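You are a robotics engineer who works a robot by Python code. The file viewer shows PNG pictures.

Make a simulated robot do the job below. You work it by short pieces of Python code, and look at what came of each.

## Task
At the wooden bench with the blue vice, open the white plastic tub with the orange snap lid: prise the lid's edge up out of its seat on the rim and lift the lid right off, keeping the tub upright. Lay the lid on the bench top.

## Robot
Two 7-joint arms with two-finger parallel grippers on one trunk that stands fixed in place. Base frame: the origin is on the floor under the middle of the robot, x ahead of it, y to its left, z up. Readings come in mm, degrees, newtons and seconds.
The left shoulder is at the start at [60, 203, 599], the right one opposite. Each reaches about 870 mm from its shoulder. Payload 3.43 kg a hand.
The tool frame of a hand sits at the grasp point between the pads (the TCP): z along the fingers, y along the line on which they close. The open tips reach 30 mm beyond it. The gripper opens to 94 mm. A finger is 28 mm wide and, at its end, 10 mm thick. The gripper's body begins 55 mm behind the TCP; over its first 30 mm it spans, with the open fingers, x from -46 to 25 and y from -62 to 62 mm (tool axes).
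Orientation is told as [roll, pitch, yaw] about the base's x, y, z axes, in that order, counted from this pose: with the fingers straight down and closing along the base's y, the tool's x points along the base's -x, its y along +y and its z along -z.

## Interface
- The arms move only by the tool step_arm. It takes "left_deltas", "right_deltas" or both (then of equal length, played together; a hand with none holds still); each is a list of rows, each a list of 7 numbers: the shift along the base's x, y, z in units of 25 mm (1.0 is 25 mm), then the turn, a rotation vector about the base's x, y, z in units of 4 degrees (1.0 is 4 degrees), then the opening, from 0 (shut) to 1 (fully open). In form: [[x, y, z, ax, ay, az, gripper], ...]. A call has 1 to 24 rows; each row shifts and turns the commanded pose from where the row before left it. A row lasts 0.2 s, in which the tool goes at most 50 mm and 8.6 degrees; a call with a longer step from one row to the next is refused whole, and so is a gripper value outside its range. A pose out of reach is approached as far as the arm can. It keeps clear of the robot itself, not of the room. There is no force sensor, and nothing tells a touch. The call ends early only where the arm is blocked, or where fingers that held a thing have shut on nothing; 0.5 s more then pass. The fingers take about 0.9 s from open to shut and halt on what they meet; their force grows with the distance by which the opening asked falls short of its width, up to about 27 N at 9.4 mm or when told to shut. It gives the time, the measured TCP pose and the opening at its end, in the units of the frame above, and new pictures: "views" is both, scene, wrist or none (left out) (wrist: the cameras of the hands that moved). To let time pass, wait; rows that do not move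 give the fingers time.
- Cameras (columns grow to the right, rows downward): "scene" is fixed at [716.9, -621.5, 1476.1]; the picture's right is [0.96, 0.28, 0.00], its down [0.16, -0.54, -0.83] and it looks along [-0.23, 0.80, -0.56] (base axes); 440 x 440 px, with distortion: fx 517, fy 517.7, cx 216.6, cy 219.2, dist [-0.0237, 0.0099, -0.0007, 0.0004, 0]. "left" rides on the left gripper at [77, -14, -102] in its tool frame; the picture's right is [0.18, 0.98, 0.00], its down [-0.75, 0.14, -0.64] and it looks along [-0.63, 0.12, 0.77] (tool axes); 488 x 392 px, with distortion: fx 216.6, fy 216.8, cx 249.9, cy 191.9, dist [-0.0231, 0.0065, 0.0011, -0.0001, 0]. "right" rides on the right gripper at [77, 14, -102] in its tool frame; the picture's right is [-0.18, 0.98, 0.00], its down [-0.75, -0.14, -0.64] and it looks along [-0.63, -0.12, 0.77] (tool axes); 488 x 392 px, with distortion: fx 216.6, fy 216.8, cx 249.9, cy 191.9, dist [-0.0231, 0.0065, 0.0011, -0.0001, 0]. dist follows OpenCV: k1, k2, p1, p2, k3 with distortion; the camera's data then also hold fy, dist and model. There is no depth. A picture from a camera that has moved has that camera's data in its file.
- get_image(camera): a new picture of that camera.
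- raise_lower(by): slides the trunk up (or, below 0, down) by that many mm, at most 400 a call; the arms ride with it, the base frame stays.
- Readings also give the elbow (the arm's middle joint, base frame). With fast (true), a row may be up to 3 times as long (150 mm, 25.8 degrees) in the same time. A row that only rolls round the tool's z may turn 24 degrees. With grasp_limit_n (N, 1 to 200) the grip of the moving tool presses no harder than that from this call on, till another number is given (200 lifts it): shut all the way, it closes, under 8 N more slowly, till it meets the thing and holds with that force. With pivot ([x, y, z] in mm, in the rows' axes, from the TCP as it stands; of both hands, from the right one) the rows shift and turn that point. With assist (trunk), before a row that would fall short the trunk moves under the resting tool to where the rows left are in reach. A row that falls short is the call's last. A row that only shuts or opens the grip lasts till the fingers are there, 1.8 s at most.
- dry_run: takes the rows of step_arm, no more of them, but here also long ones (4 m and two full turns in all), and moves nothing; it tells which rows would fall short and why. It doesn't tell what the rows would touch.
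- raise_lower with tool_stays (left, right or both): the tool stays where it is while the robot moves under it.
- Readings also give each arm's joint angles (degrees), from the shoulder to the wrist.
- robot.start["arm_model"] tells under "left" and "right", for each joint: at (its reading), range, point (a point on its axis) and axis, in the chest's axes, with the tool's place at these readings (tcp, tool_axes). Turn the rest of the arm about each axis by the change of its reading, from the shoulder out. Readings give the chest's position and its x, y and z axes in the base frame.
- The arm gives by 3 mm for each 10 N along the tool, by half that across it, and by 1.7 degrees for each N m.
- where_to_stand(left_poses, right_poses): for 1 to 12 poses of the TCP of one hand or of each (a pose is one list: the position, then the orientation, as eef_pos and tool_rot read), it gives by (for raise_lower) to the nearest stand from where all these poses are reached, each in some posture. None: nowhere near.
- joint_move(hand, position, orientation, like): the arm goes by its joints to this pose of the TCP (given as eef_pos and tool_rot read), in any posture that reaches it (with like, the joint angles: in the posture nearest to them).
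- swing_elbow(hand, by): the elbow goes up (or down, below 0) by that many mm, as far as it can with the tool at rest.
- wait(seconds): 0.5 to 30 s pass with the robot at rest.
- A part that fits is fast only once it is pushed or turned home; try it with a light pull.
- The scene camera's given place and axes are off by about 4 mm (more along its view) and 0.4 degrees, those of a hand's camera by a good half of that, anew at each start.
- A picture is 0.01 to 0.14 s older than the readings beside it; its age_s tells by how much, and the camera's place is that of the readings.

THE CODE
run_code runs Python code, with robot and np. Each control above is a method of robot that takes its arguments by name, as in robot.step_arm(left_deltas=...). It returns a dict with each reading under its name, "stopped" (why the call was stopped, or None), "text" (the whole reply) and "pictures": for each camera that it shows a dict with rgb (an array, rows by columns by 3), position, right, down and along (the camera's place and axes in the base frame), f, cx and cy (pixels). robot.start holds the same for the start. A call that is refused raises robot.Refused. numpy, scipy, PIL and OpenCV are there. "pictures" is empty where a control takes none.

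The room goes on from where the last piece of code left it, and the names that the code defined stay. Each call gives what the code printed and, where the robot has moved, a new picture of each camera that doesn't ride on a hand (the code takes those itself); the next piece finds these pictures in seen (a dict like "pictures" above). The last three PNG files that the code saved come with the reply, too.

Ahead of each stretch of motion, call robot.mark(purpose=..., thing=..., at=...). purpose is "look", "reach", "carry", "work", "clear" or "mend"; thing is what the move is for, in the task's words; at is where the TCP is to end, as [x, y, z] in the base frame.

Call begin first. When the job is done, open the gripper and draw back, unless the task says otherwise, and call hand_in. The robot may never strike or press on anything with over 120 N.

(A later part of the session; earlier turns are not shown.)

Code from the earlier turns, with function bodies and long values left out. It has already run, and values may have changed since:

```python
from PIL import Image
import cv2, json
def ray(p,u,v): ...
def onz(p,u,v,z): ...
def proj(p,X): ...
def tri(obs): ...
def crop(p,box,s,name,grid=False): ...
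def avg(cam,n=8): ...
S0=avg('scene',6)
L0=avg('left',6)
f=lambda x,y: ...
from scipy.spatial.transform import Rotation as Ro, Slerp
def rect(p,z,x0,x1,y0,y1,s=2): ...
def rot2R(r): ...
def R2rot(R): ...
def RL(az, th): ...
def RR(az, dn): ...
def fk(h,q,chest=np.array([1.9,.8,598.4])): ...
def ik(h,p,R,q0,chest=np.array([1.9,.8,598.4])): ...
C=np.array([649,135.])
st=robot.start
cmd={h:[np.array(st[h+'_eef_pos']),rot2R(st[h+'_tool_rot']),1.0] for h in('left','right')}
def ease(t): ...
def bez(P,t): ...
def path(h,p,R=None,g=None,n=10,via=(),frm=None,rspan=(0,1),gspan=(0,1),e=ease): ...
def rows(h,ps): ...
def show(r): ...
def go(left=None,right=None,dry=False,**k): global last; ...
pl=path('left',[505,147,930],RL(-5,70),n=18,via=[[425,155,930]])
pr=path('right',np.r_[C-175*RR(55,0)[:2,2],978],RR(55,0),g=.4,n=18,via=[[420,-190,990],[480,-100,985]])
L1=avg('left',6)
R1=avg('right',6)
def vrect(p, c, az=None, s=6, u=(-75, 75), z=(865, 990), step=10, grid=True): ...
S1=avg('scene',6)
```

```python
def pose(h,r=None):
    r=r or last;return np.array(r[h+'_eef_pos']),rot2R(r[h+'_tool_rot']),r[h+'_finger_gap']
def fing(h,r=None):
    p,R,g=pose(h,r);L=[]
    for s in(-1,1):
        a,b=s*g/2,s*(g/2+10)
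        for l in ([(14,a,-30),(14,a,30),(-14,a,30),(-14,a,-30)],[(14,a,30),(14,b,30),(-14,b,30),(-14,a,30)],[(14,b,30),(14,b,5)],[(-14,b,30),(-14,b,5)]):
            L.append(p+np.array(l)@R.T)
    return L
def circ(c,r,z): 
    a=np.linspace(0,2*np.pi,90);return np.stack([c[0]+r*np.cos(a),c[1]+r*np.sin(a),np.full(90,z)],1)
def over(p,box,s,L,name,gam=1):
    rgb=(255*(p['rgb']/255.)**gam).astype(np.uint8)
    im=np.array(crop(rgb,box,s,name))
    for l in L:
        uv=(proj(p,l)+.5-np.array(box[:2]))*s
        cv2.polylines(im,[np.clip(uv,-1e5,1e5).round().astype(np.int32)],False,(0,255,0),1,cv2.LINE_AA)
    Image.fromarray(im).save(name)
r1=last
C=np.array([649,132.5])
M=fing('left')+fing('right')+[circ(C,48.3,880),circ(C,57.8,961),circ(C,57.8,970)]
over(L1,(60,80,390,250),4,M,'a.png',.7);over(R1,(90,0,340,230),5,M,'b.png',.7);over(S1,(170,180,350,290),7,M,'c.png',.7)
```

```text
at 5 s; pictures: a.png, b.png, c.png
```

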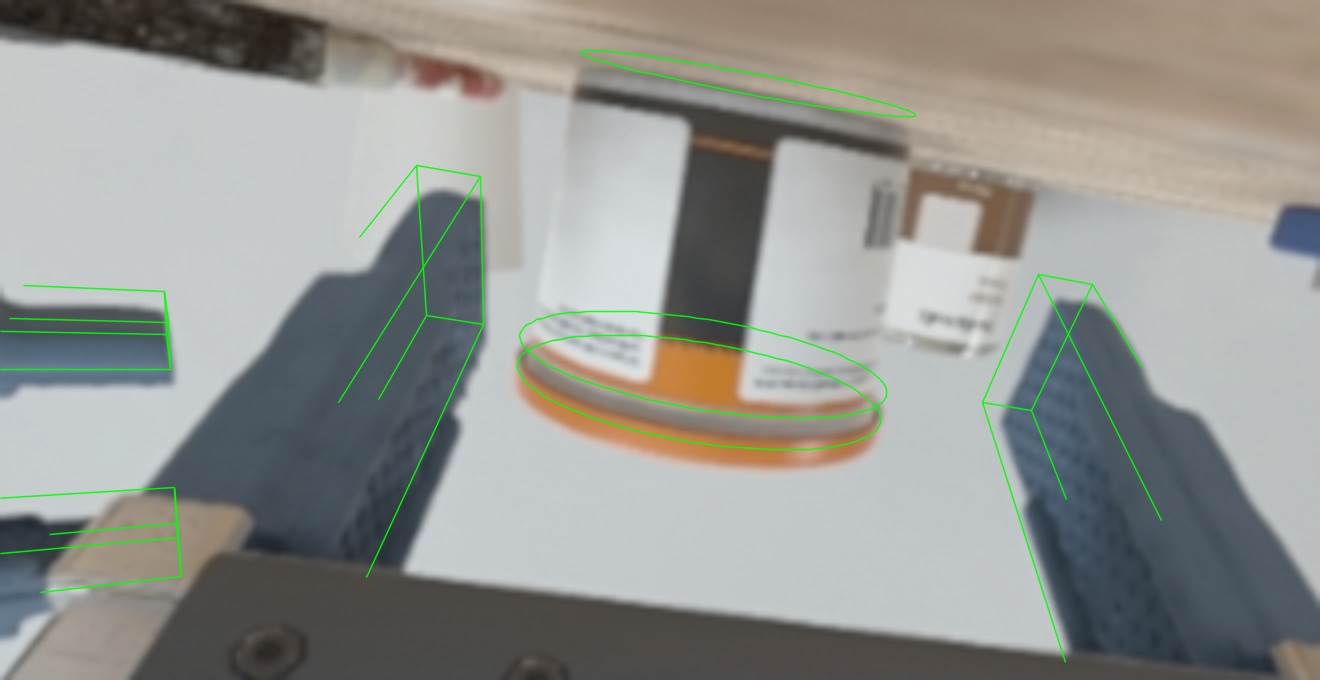

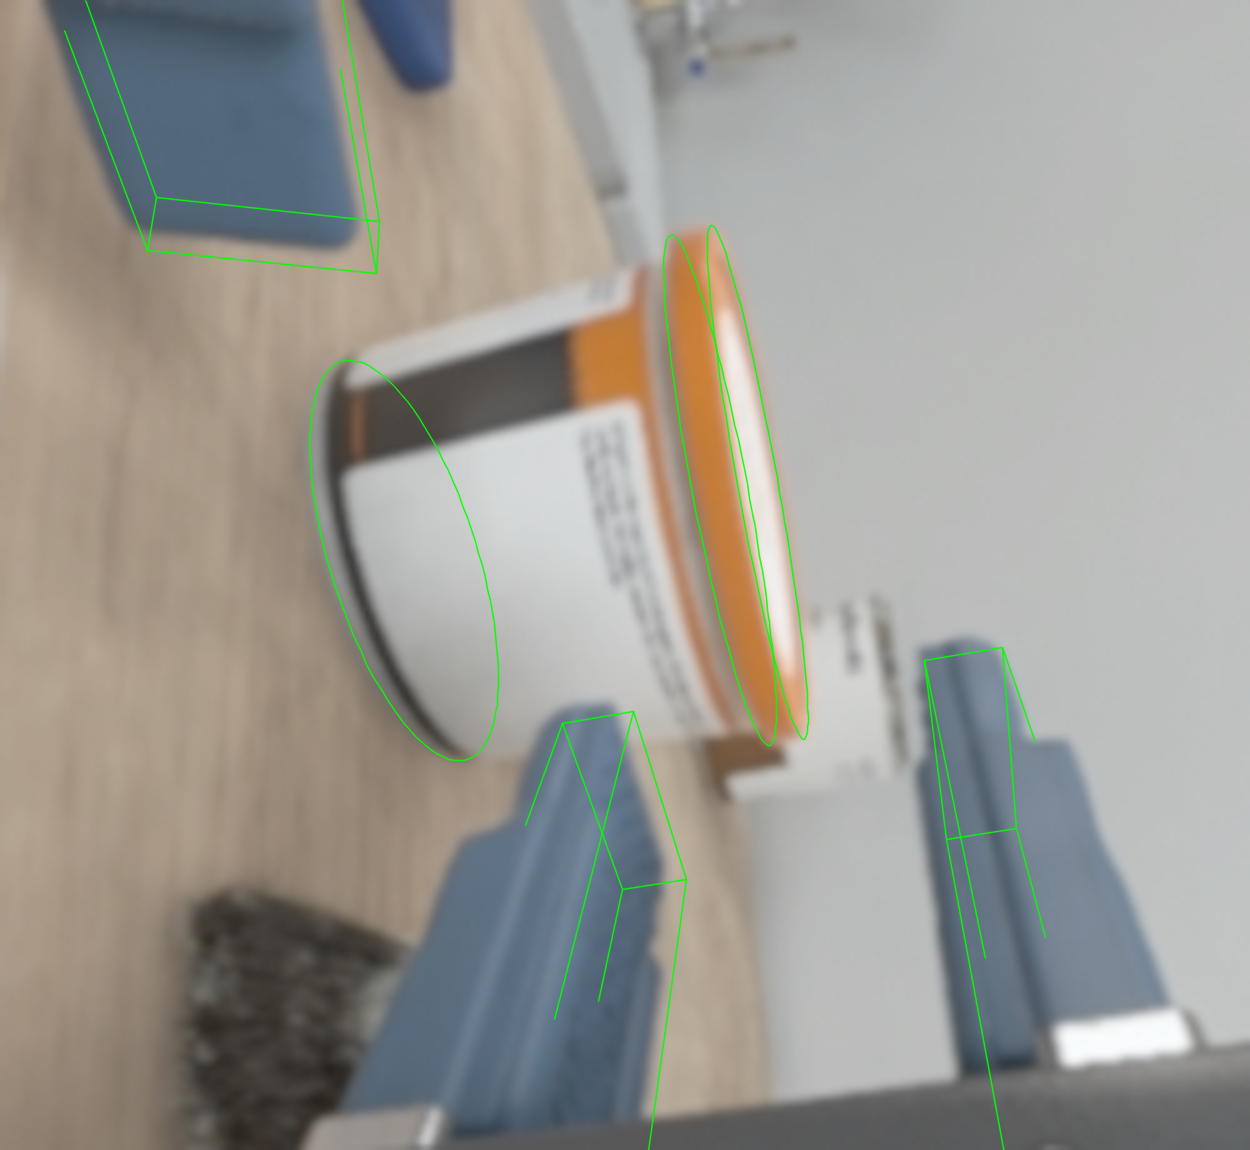

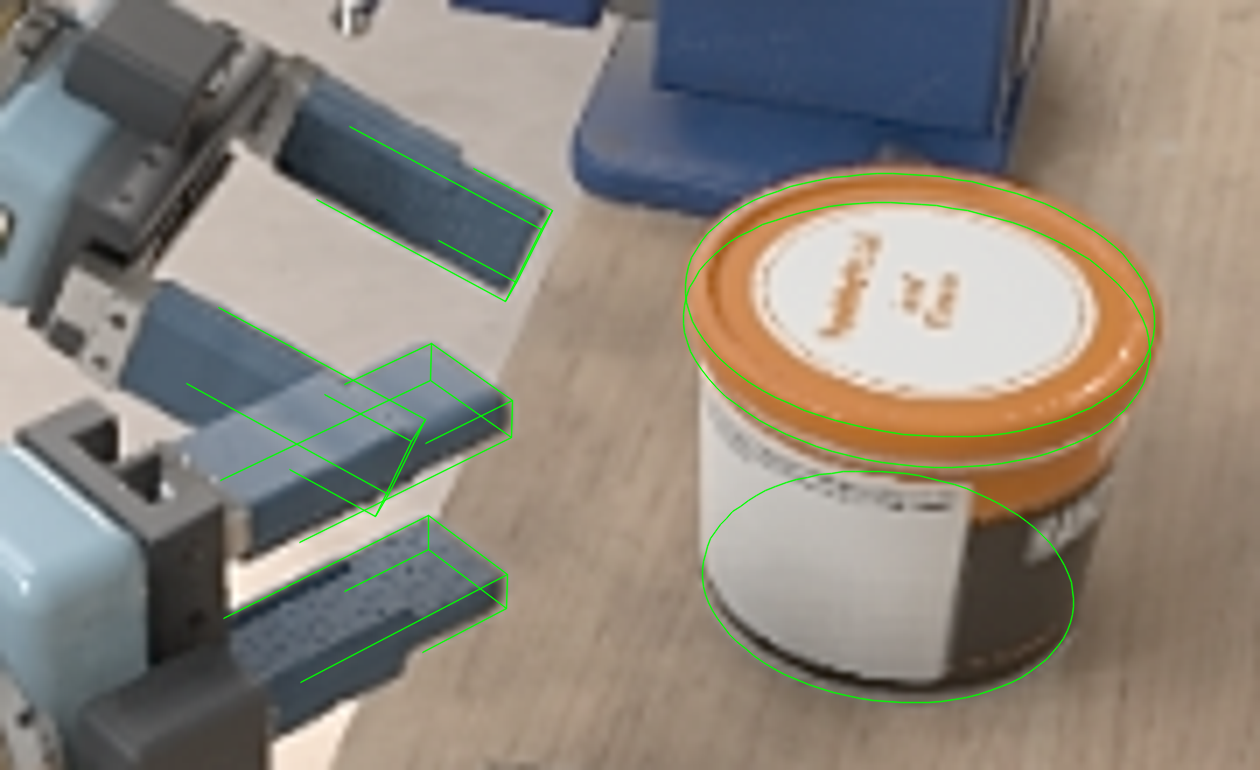

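```python
C=np.array([649.5,131.])
off={h:pose(h)[0]-cmd[h][0] for h in cmd}
Rl=RL(-5,78);dl=np.array([np.cos(np.radians(-5)),np.sin(np.radians(-5)),0])
gl=np.r_[C,905]-44*dl
Rr=RR(55,0);dr=Rr[:,2]
gr=np.r_[C,968]-98*dr
pl=path('left',gl-off['left']-12*dl,Rl,n=9,via=[gl-60*dl+[0,0,2]])
pl+=path('left',gl-off['left'],n=4,frm=pl[-1],e=lambda t:t)
pr=path('right',gr-off['right'],Rr,g=24/94,n=13)
go(pl,pr,dry=True)
robot.mark(purpose='reach',thing='white plastic tub',at=gl.round().tolist())
go(pl,pr)
L2=avg('left',6);R2=avg('right',6);S2=avg('scene',6)
M=fing('left')+fing('right')
crop(L2,(0,0,488,392),2,'a.png');crop(R2,(0,0,400,300),3,'b.png');over(S2,(200,180,350,310),7,[],'c.png',.8)
```

```text
every row is in reach
stopped None t 7.8 chest [2.1, 0.9, 598.4]
left [606.2, 135.7, 905.9] [0.4, -77.7, -5.1] gap 93.9 err [-1.2  0.2  2.1] [0.1 0.3 0.3] q [-34.0, 4.9, -8.5, 96.4, -82.5, 24.7, 68.0] elbow [117.0, 290.9, 929.3]
right [593.4, 49.6, 969.2] [90.1, -0.1, -35.0] gap 23.2 err [-2.8  1.1  2. ] [ 0.  -0.1  0. ] q [-18.5, 18.8, 11.0, 76.9, 60.1, 26.0, 9.8] elbow [190.7, -263.5, 913.9]
at 8 s; pictures: scene, a.png, b.png, c.png
```

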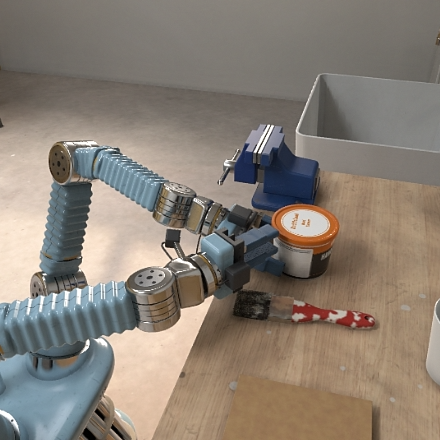

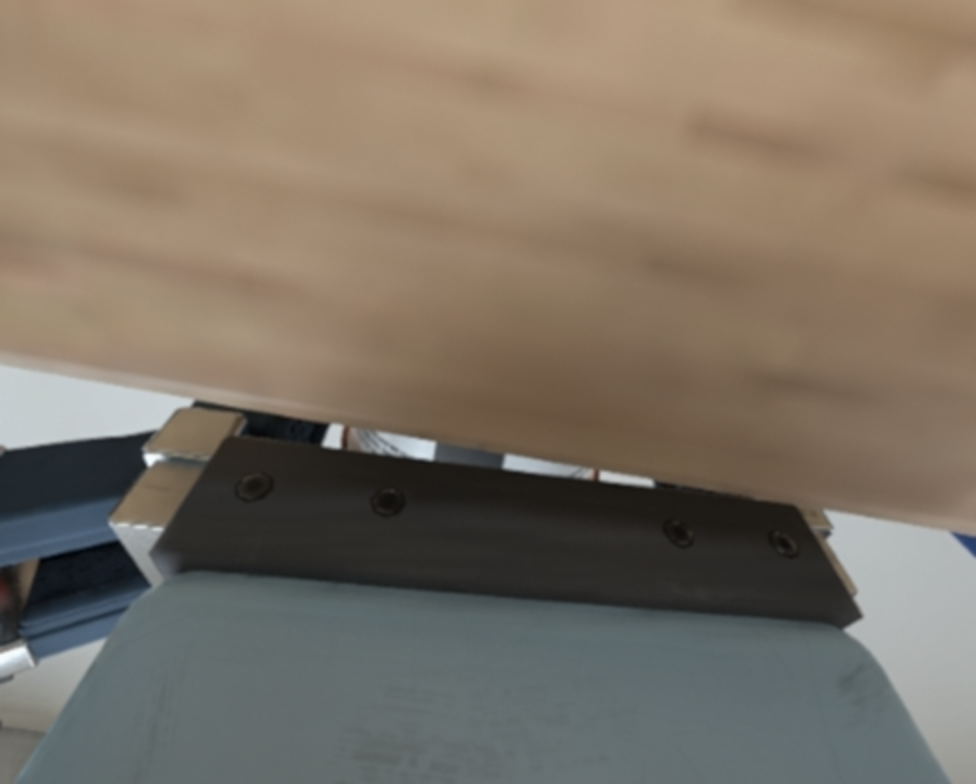

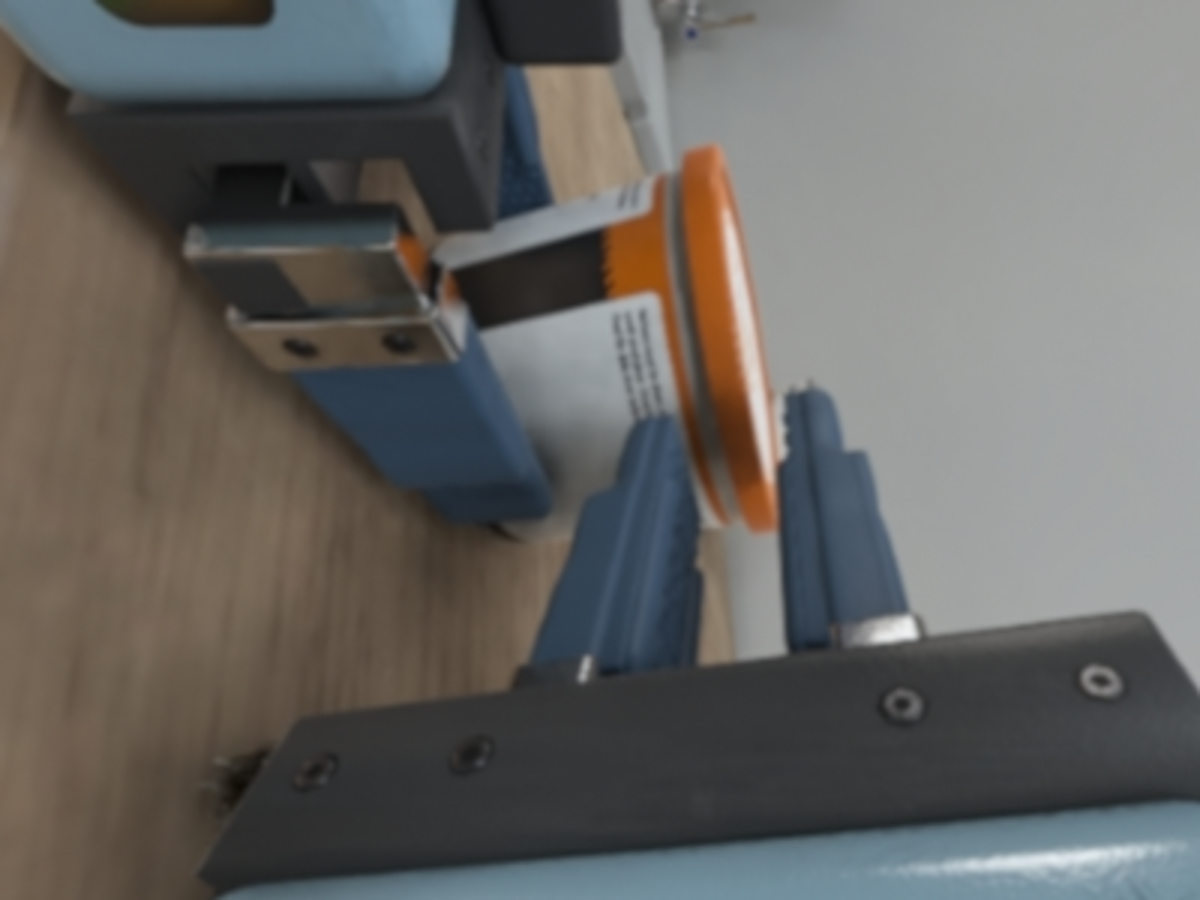

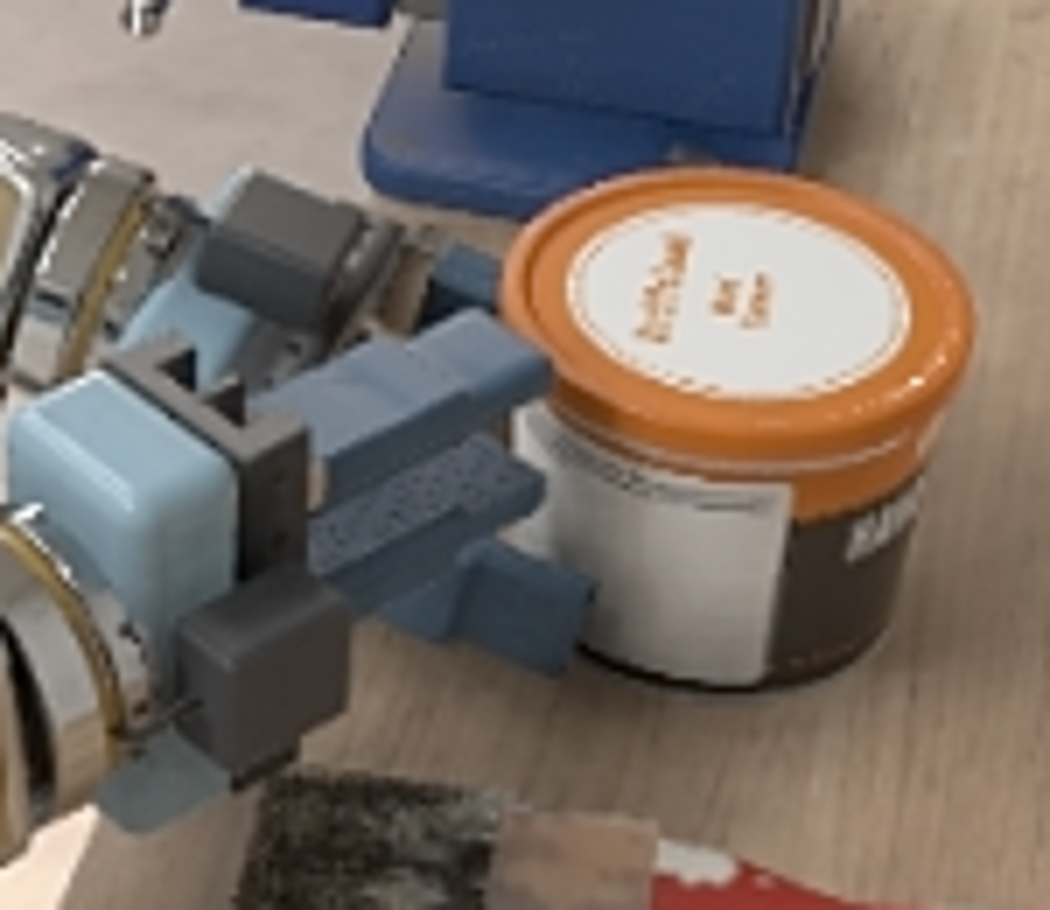

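```python
def hold(h,g,n=1): return [[cmd[h][0].copy(),cmd[h][1].copy(),g] for i in range(n)]
def label(p,z=970.5):
    a=p['rgb'].astype(float);m=np.zeros(a.shape[:2],np.uint8);m[195:250,265:350]=1
    m&=((a[...,2]>125)&(a[...,0]>150)).astype(np.uint8)
    n,lb,stt,_=cv2.connectedComponentsWithStats(m,connectivity=4);k=1+np.argmax(stt[1:,4])
    c=max(cv2.findContours((lb==k).astype(np.uint8),cv2.RETR_EXTERNAL,cv2.CHAIN_APPROX_NONE)[0],key=len)
    e=cv2.fitEllipse(c);return np.round(e[0],2),np.round(e[1],1),round(e[2],1),onz(p,*e[0],z).round(1)
go(left=hold('left',0.7,2))
R3=avg('right',6);S3=avg('scene',6)
for s in(S0,S1,S2,S3):print(label(s))
C3=np.array([649,132.5])+(label(S3)[3]-label(S1)[3])[:2]
over(R3,(120,30,320,220),5,[circ(C3,57.8,961),circ(C3,57.8,970)],'b.png',.8);over(S3,(200,180,350,310),7,[],'c.png',.8)
```

```text
stopped None t 9.0 chest [2.0, 0.9, 598.4]
left [605.8, 135.1, 905.3] [0.2, -77.9, -5.0] gap 88.1 err [-1.6 -0.4  1.5] [0.1 0.1 0.2] q [-34.1, 4.9, -8.5, 96.6, -83.0, 24.8, 68.6] elbow [117.0, 290.9, 929.3]
right [593.4, 49.6, 969.3] [90.1, -0.1, -35.0] gap 23.2 err [-2.8  1.1  2.1] [ 0.  -0.1  0. ] q [-18.5, 18.8, 11.0, 76.9, 60.1, 25.9, 9.8] elbow [190.7, -263.5, 913.9]
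(array([301.52, 222.48]), array([26.6, 48.2]), 96.4, array([650.7, 130.9, 970.5]))
(array([301.54, 222.48]), array([26.6, 48.1]), 96.4, array([650.8, 130.9, 970.5]))
(array([304.95, 222.6 ]), array([26.5, 48.3]), 97.2, array([656.5, 132.2, 970.5]))
(array([307.96, 223.28]), array([26.2, 48.6]), 96.8, array([661.8, 131.5, 970.5]))
at 9 s; pictures: scene, b.png, c.png
```

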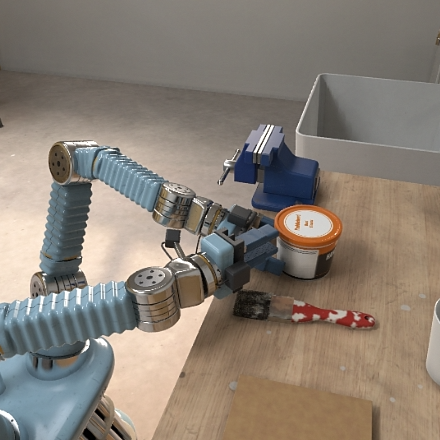

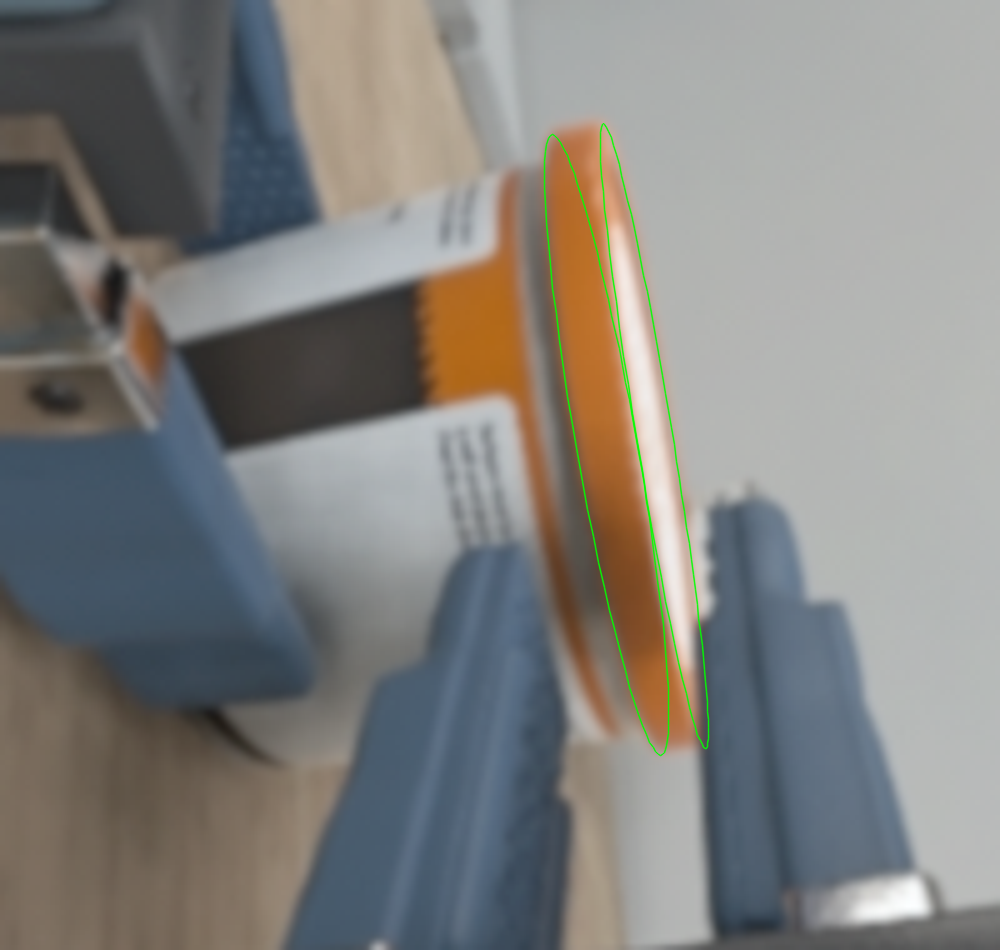

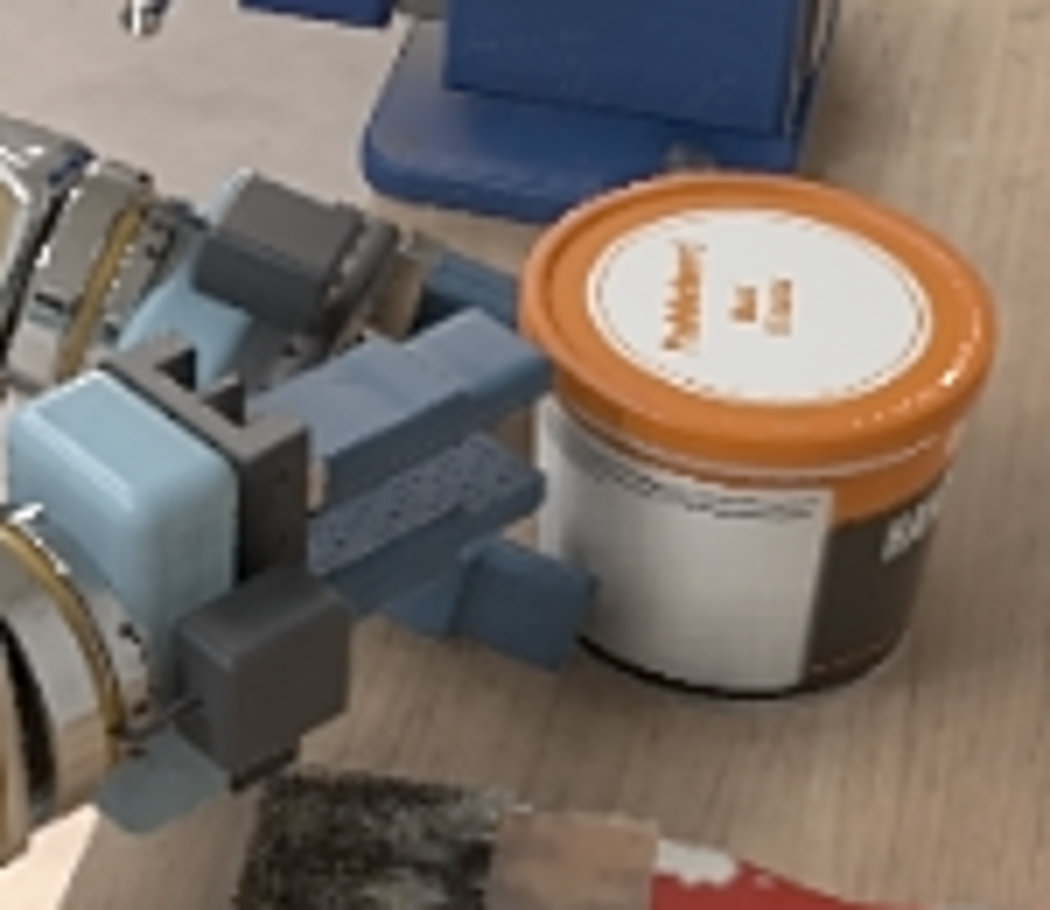

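```python
C=np.array([660.5,131.6])
off={h:pose(h)[0]-cmd[h][0] for h in cmd}
gr=np.r_[C,969]-84.3*dr
robot.mark(purpose='reach',thing="orange snap lid's edge",at=gr.round().tolist())
go(right=path('right',gr-off['right'],g=19/94,n=5))
def look(box=(120,30,340,250)):
    global Rn,Sn
    Rn=avg('right',6);Sn=avg('scene',6)
    try:print(label(Sn))
    except Exception as e:print(e)
    over(Rn,box,5,[],'b.png',.8);over(Sn,(220,175,360,305),7,[],'c.png',.8)
look();R4,S4=Rn,Sn
```

```text
stopped None t 10.3 chest [2.1, 1.0, 598.4]
left [606.0, 135.2, 905.3] [0.2, -77.9, -4.9] gap 87.6 err [-1.4 -0.3  1.5] [0.1 0.1 0.3] q [-34.1, 4.9, -8.5, 96.6, -83.0, 24.8, 68.6] elbow [117.0, 290.9, 929.3]
right [612.5, 62.3, 967.8] [90.0, 0.0, -34.9] gap 20.0 err [-2.5  0.9  0.9] [0.  0.  0.1] q [-20.3, 22.9, 9.7, 71.6, 57.2, 26.4, 12.7] elbow [213.8, -247.8, 905.1]
(array([308.54, 223.3 ]), array([26.3, 48. ]), 97.7, array([662.8, 131.8, 970.5]))
at 10 s; pictures: scene, b.png, c.png
```

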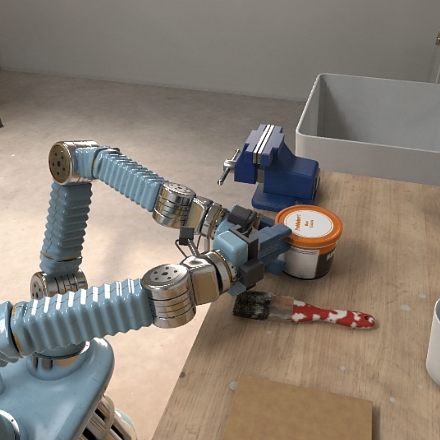

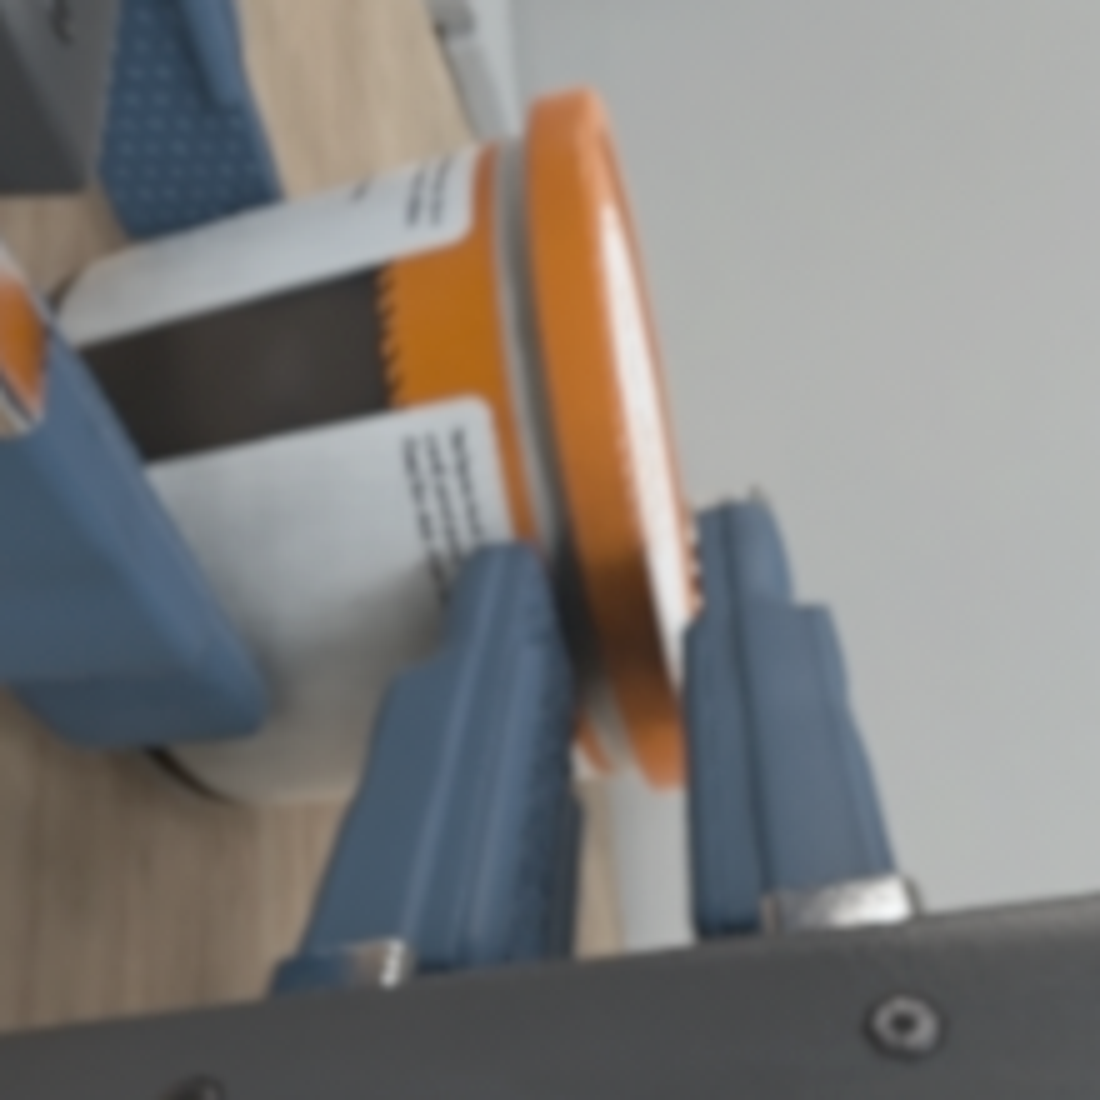

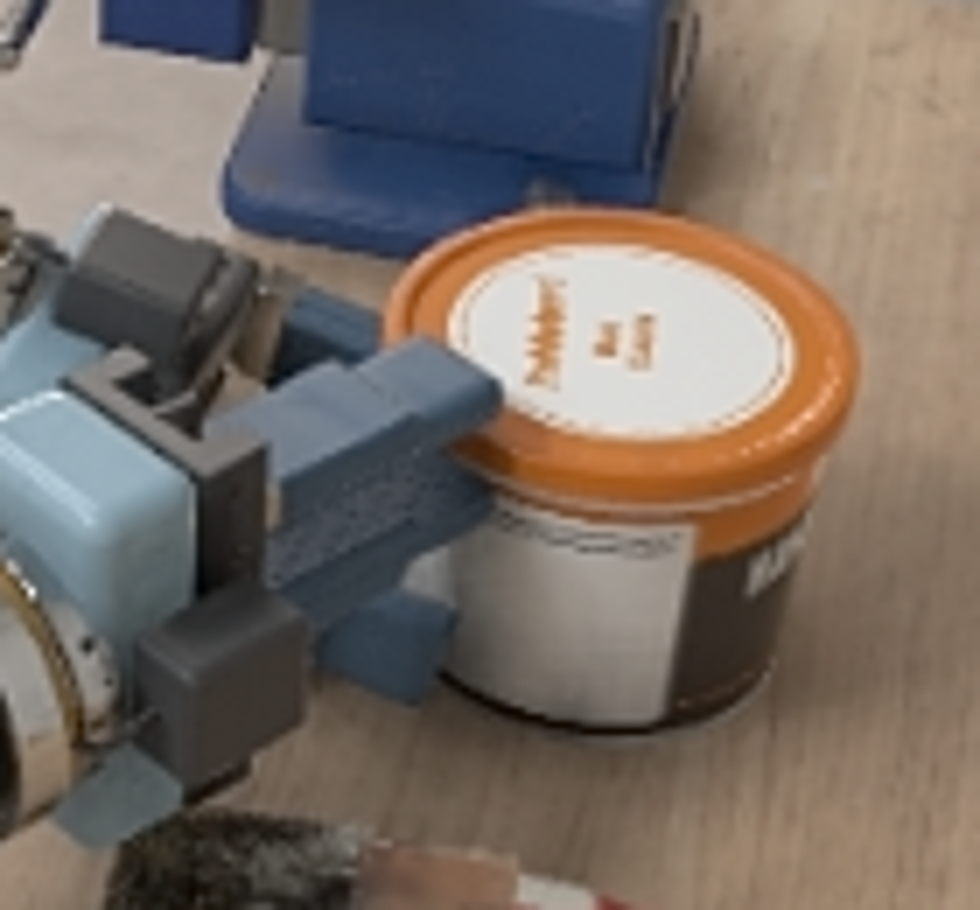

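```python
tgt=cmd['right'][0]+1.5*dr+[0,0,10]
robot.mark(purpose='work',thing="orange snap lid's edge",at=(tgt+off['right']).round().tolist())
pr=path('right',cmd['right'][0]+1.0*dr+[0,0,2],g=14/94,n=2)
pr+=path('right',tgt,n=4,frm=pr[-1],e=lambda t:t)
go(right=pr)
look();R5,S5=Rn,Sn
```

```text
stopped stopped in row 6 (left hand): the held thing left the tool; the commanded pose is now the measured one t 12.0 chest [2.1, 1.0, 598.4]
left [606.1, 134.3, 904.7] [-1.0, -77.7, -3.8] gap 65.9 err [-1.3 -1.2  0.9] [-0.2  0.3  0.2] q [-34.0, 4.9, -8.5, 96.5, -82.5, 24.5, 68.3] elbow [117.0, 290.9, 929.3]
right [612.6, 64.8, 978.4] [90.0, 0.0, -34.9] gap 14.2 err [-3.2  2.2  1.5] [0.  0.  0.1] q [-22.1, 23.5, 7.9, 68.9, 54.4, 27.3, 16.5] elbow [214.8, -238.0, 904.6]
t: 12.0
left_eef_pos: [606.1, 134.3, 904.7]
left_tool_rot: [-1.0, -77.7, -3.8]
left_finger_gap: 65.9
left_joint angles: [-34.0, 4.9, -8.5, 96.5, -82.5, 24.5, 68.3]
left_elbow: [117.0, 290.9, 929.3]
right_eef_pos: [612.6, 64.8, 978.4]
right_tool_rot: [90.0, 0.0, -34.9]
right_finger_gap: 14.2
right_joint angles: [-22.1, 23.5, 7.9, 68.9, 54.4, 27.3, 16.5]
right_elbow: [214.8, -238.0, 904.6]
right joints allow a turn about the tool's z of: [160.0, -260.0]
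trunk travel left (down, up): [-154.0, 96.0]
chest position: [2.1, 1.0, 598.4]
chest axes: [[1.0, 0.0, -0.0023], [0.0, 1.0, -0.0003], [0.0023, 0.0003, 1.0]]
stopped in row 6 (left hand): the held thing left the tool; the commanded pose is now the measured one
(array([317.09, 225.15]), array([26.4, 48.8]), 97.6, array([677.7, 130.3, 970.5]))
at 12 s; pictures: scene, b.png, c.png
```

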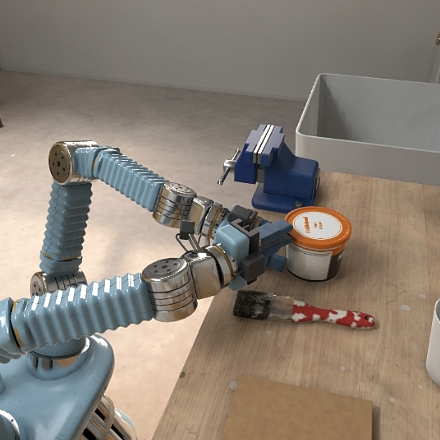

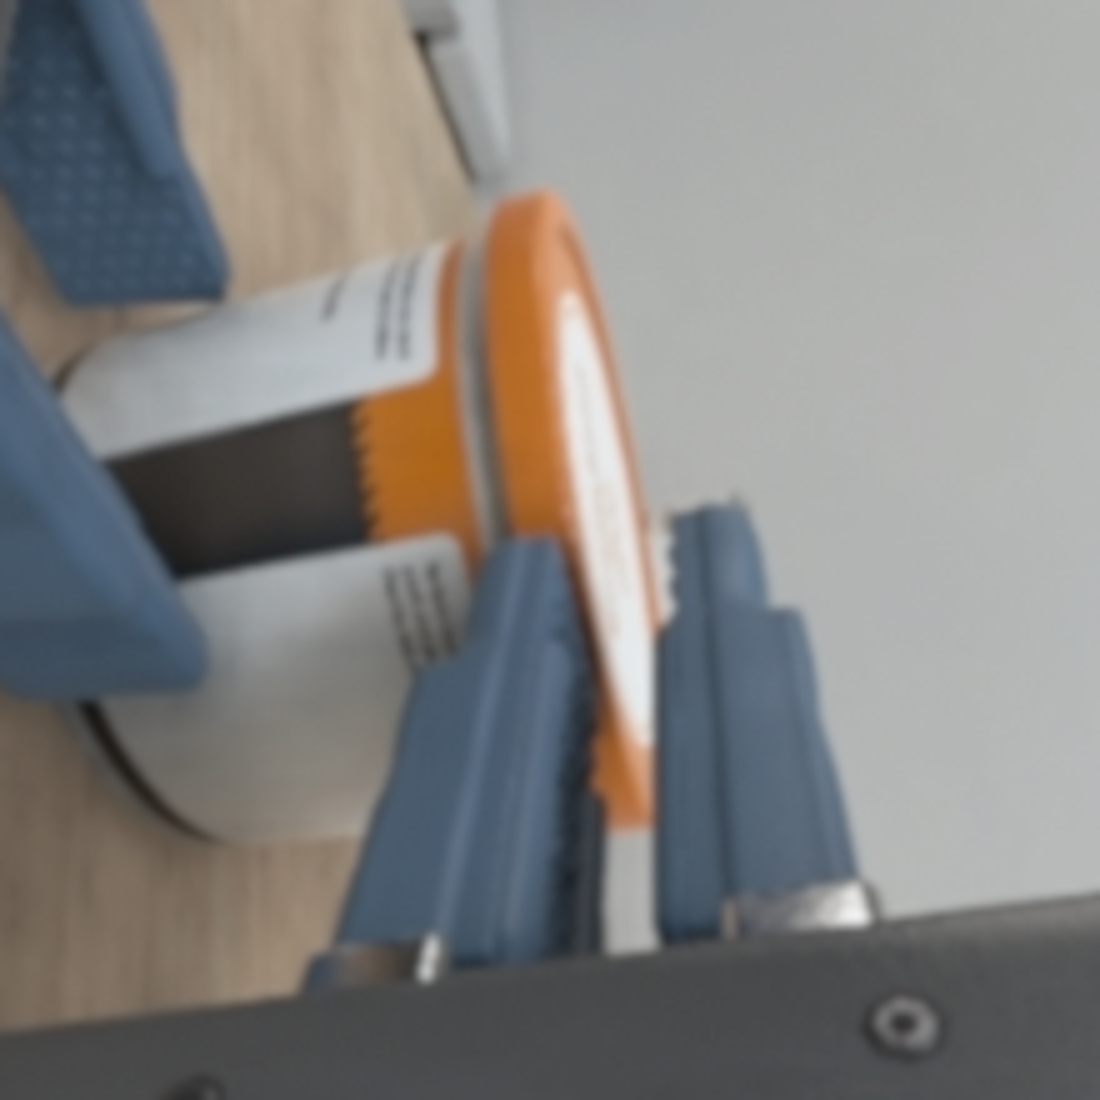

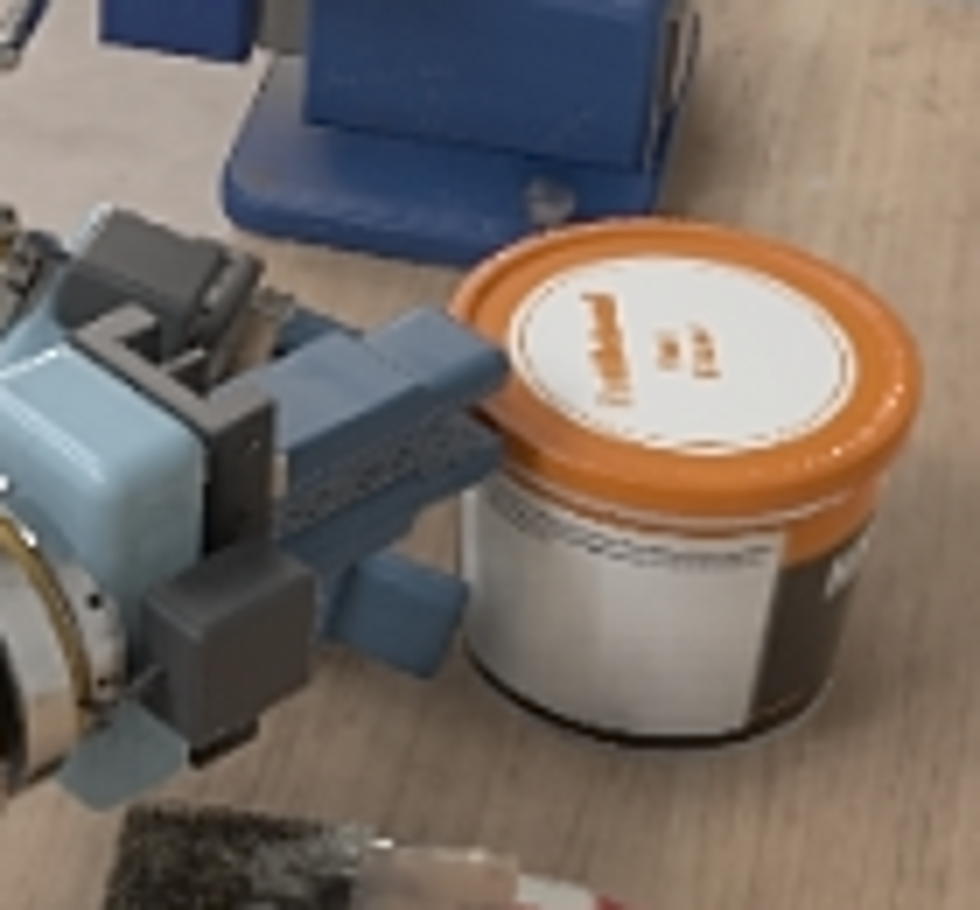

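```python
for h in cmd:
    p,R,g=pose(h);cmd[h]=[p,R,cmd[h][2]]
C=np.array([676.5,130.4])
Rl=RL(-8,68)
cp=np.r_[C,972.5]+52*dr
tl=cp-Rl@np.array([14,0,30]);print(tl)
pl=path('left',tl+[0,0,3],Rl,g=0,n=16,via=[[545,142,905],[565,170,1020],[675,177,1040]],gspan=(.08,.4))
gr=np.r_[C,968]-86.5*dr
pr=path('right',gr,Rr,g=20/94,n=16,via=[gr-8*dr+[0,0,2],gr-8*dr])
for p,R,g in pl:
    lo=p+R@[14,0,30];up=p+R@[-14,0,30]
    print(p.round(),'tip',lo.round(),round(np.linalg.norm(up[:2]-C)),'cam',(p+R@[77,-14,-102]).round(),round(g*94))
go(pl,pr,dry=True)
```

```text
[683.97461101 176.13718561 996.71877177]
[598. 136. 906.] tip [624. 133. 885.] 47 cam [481. 131. 853.] 66
[589. 138. 909.] tip [615. 135. 889.] 55 cam [471. 134. 857.] 65
[581. 141. 916.] tip [607. 138. 895.] 63 cam [463. 137. 865.] 53
[576. 144. 927.] tip [602. 142. 906.] 68 cam [458. 141. 877.] 40
[575. 149. 940.] tip [600. 146. 919.] 70 cam [456. 146. 892.] 26
[578. 153. 956.] tip [603. 151. 935.] 69 cam [459. 152. 910.] 11
[586. 158. 973.] tip [611. 156. 951.] 63 cam [466. 157. 927.] 0
[598. 163. 988.] tip [622. 160. 966.] 55 cam [477. 162. 944.] 0
[ 612.  167. 1001.] tip [636. 164. 978.] 46 cam [490. 167. 959.] 0
[ 628.  170. 1010.] tip [652. 167. 987.] 39 cam [506. 171. 970.] 0
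[ 644.  173. 1015.] tip [667. 170. 992.] 38 cam [521. 174. 976.] 0
[ 658.  175. 1017.] tip [681. 172. 993.] 42 cam [535. 176. 979.] 0
[ 669.  176. 1015.] tip [692. 173. 991.] 48 cam [546. 178. 979.] 0
[ 677.  176. 1011.] tip [700. 173. 987.] 53 cam [553. 179. 976.] 0
[ 682.  176. 1005.] tip [704. 173. 981.] 56 cam [558. 179. 971.] 0
[ 684.  176. 1000.] tip [706. 173. 976.] 58 cam [560. 179. 967.] 0
every row is in reach
at 12 s; pictures: scene
```

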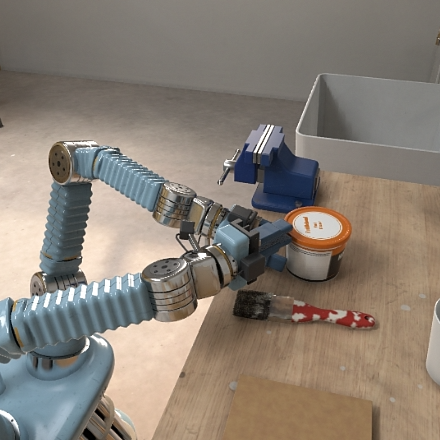

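```python
pl=path('left',tl+[0,0,3],Rl,g=0,n=16,via=[[550,142,906],[548,162,1000],[572,175,1040],[680,177,1030]],gspan=(.06,.4))
cl=[]
for p,R,g in pl[2:]:
    lo=p+R@[14,0,30];up=p+R@[-14,0,30]
    cl.append((round(lo[2]),round(np.linalg.norm(up[:2]-C))))
print(cl)
assert all(z>981 or r>66 for z,r in cl[:-2])
pl+=path('left',tl+[0,0,-8]-1.0*dr,n=4,frm=pl[-1],e=lambda t:t)
pr=path('right',gr,Rr,g=20/94,n=20,via=[gr-8*dr+[0,0,2],gr-8*dr])
robot.mark(purpose='mend',thing='white plastic tub (steady it on the far rim)',at=tl.round().tolist())
go(pl,pr)
look();R6,S6=Rn,Sn
L6=avg('left',6);over(L6,(60,0,420,280),3,[],'a.png',.8)
```

```text
[(899, 68), (912, 75), (928, 80), (946, 80), (963, 76), (977, 69), (988, 58), (995, 47), (998, 41), (996, 41), (992, 47), (987, 52), (981, 56), (976, 58)]
stopped None t 16.4 chest [1.6, 0.8, 598.6]
left [682.3, 176.9, 996.4] [0.0, -69.1, -8.1] gap 0.1 err [-1.1  1.6  7.7] [-0.2 -1.1 -0.1] q [-22.0, 24.7, -2.9, 44.5, -24.0, 47.2, 4.0] elbow [223.0, 244.3, 900.8]
right [626.6, 58.8, 968.4] [89.9, 0.0, -34.9] gap 19.9 err [-0.3 -0.7  0.4] [-0.1  0.1  0.1] q [-20.2, 25.3, 8.7, 67.7, 55.7, 28.2, 14.4] elbow [221.6, -240.7, 900.8]
(array([317.13, 227.05]), array([21.5, 50.3]), 97.6, array([678.5, 124.5, 970.5]))
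at 16 s; pictures: scene, b.png, c.png, a.png
```

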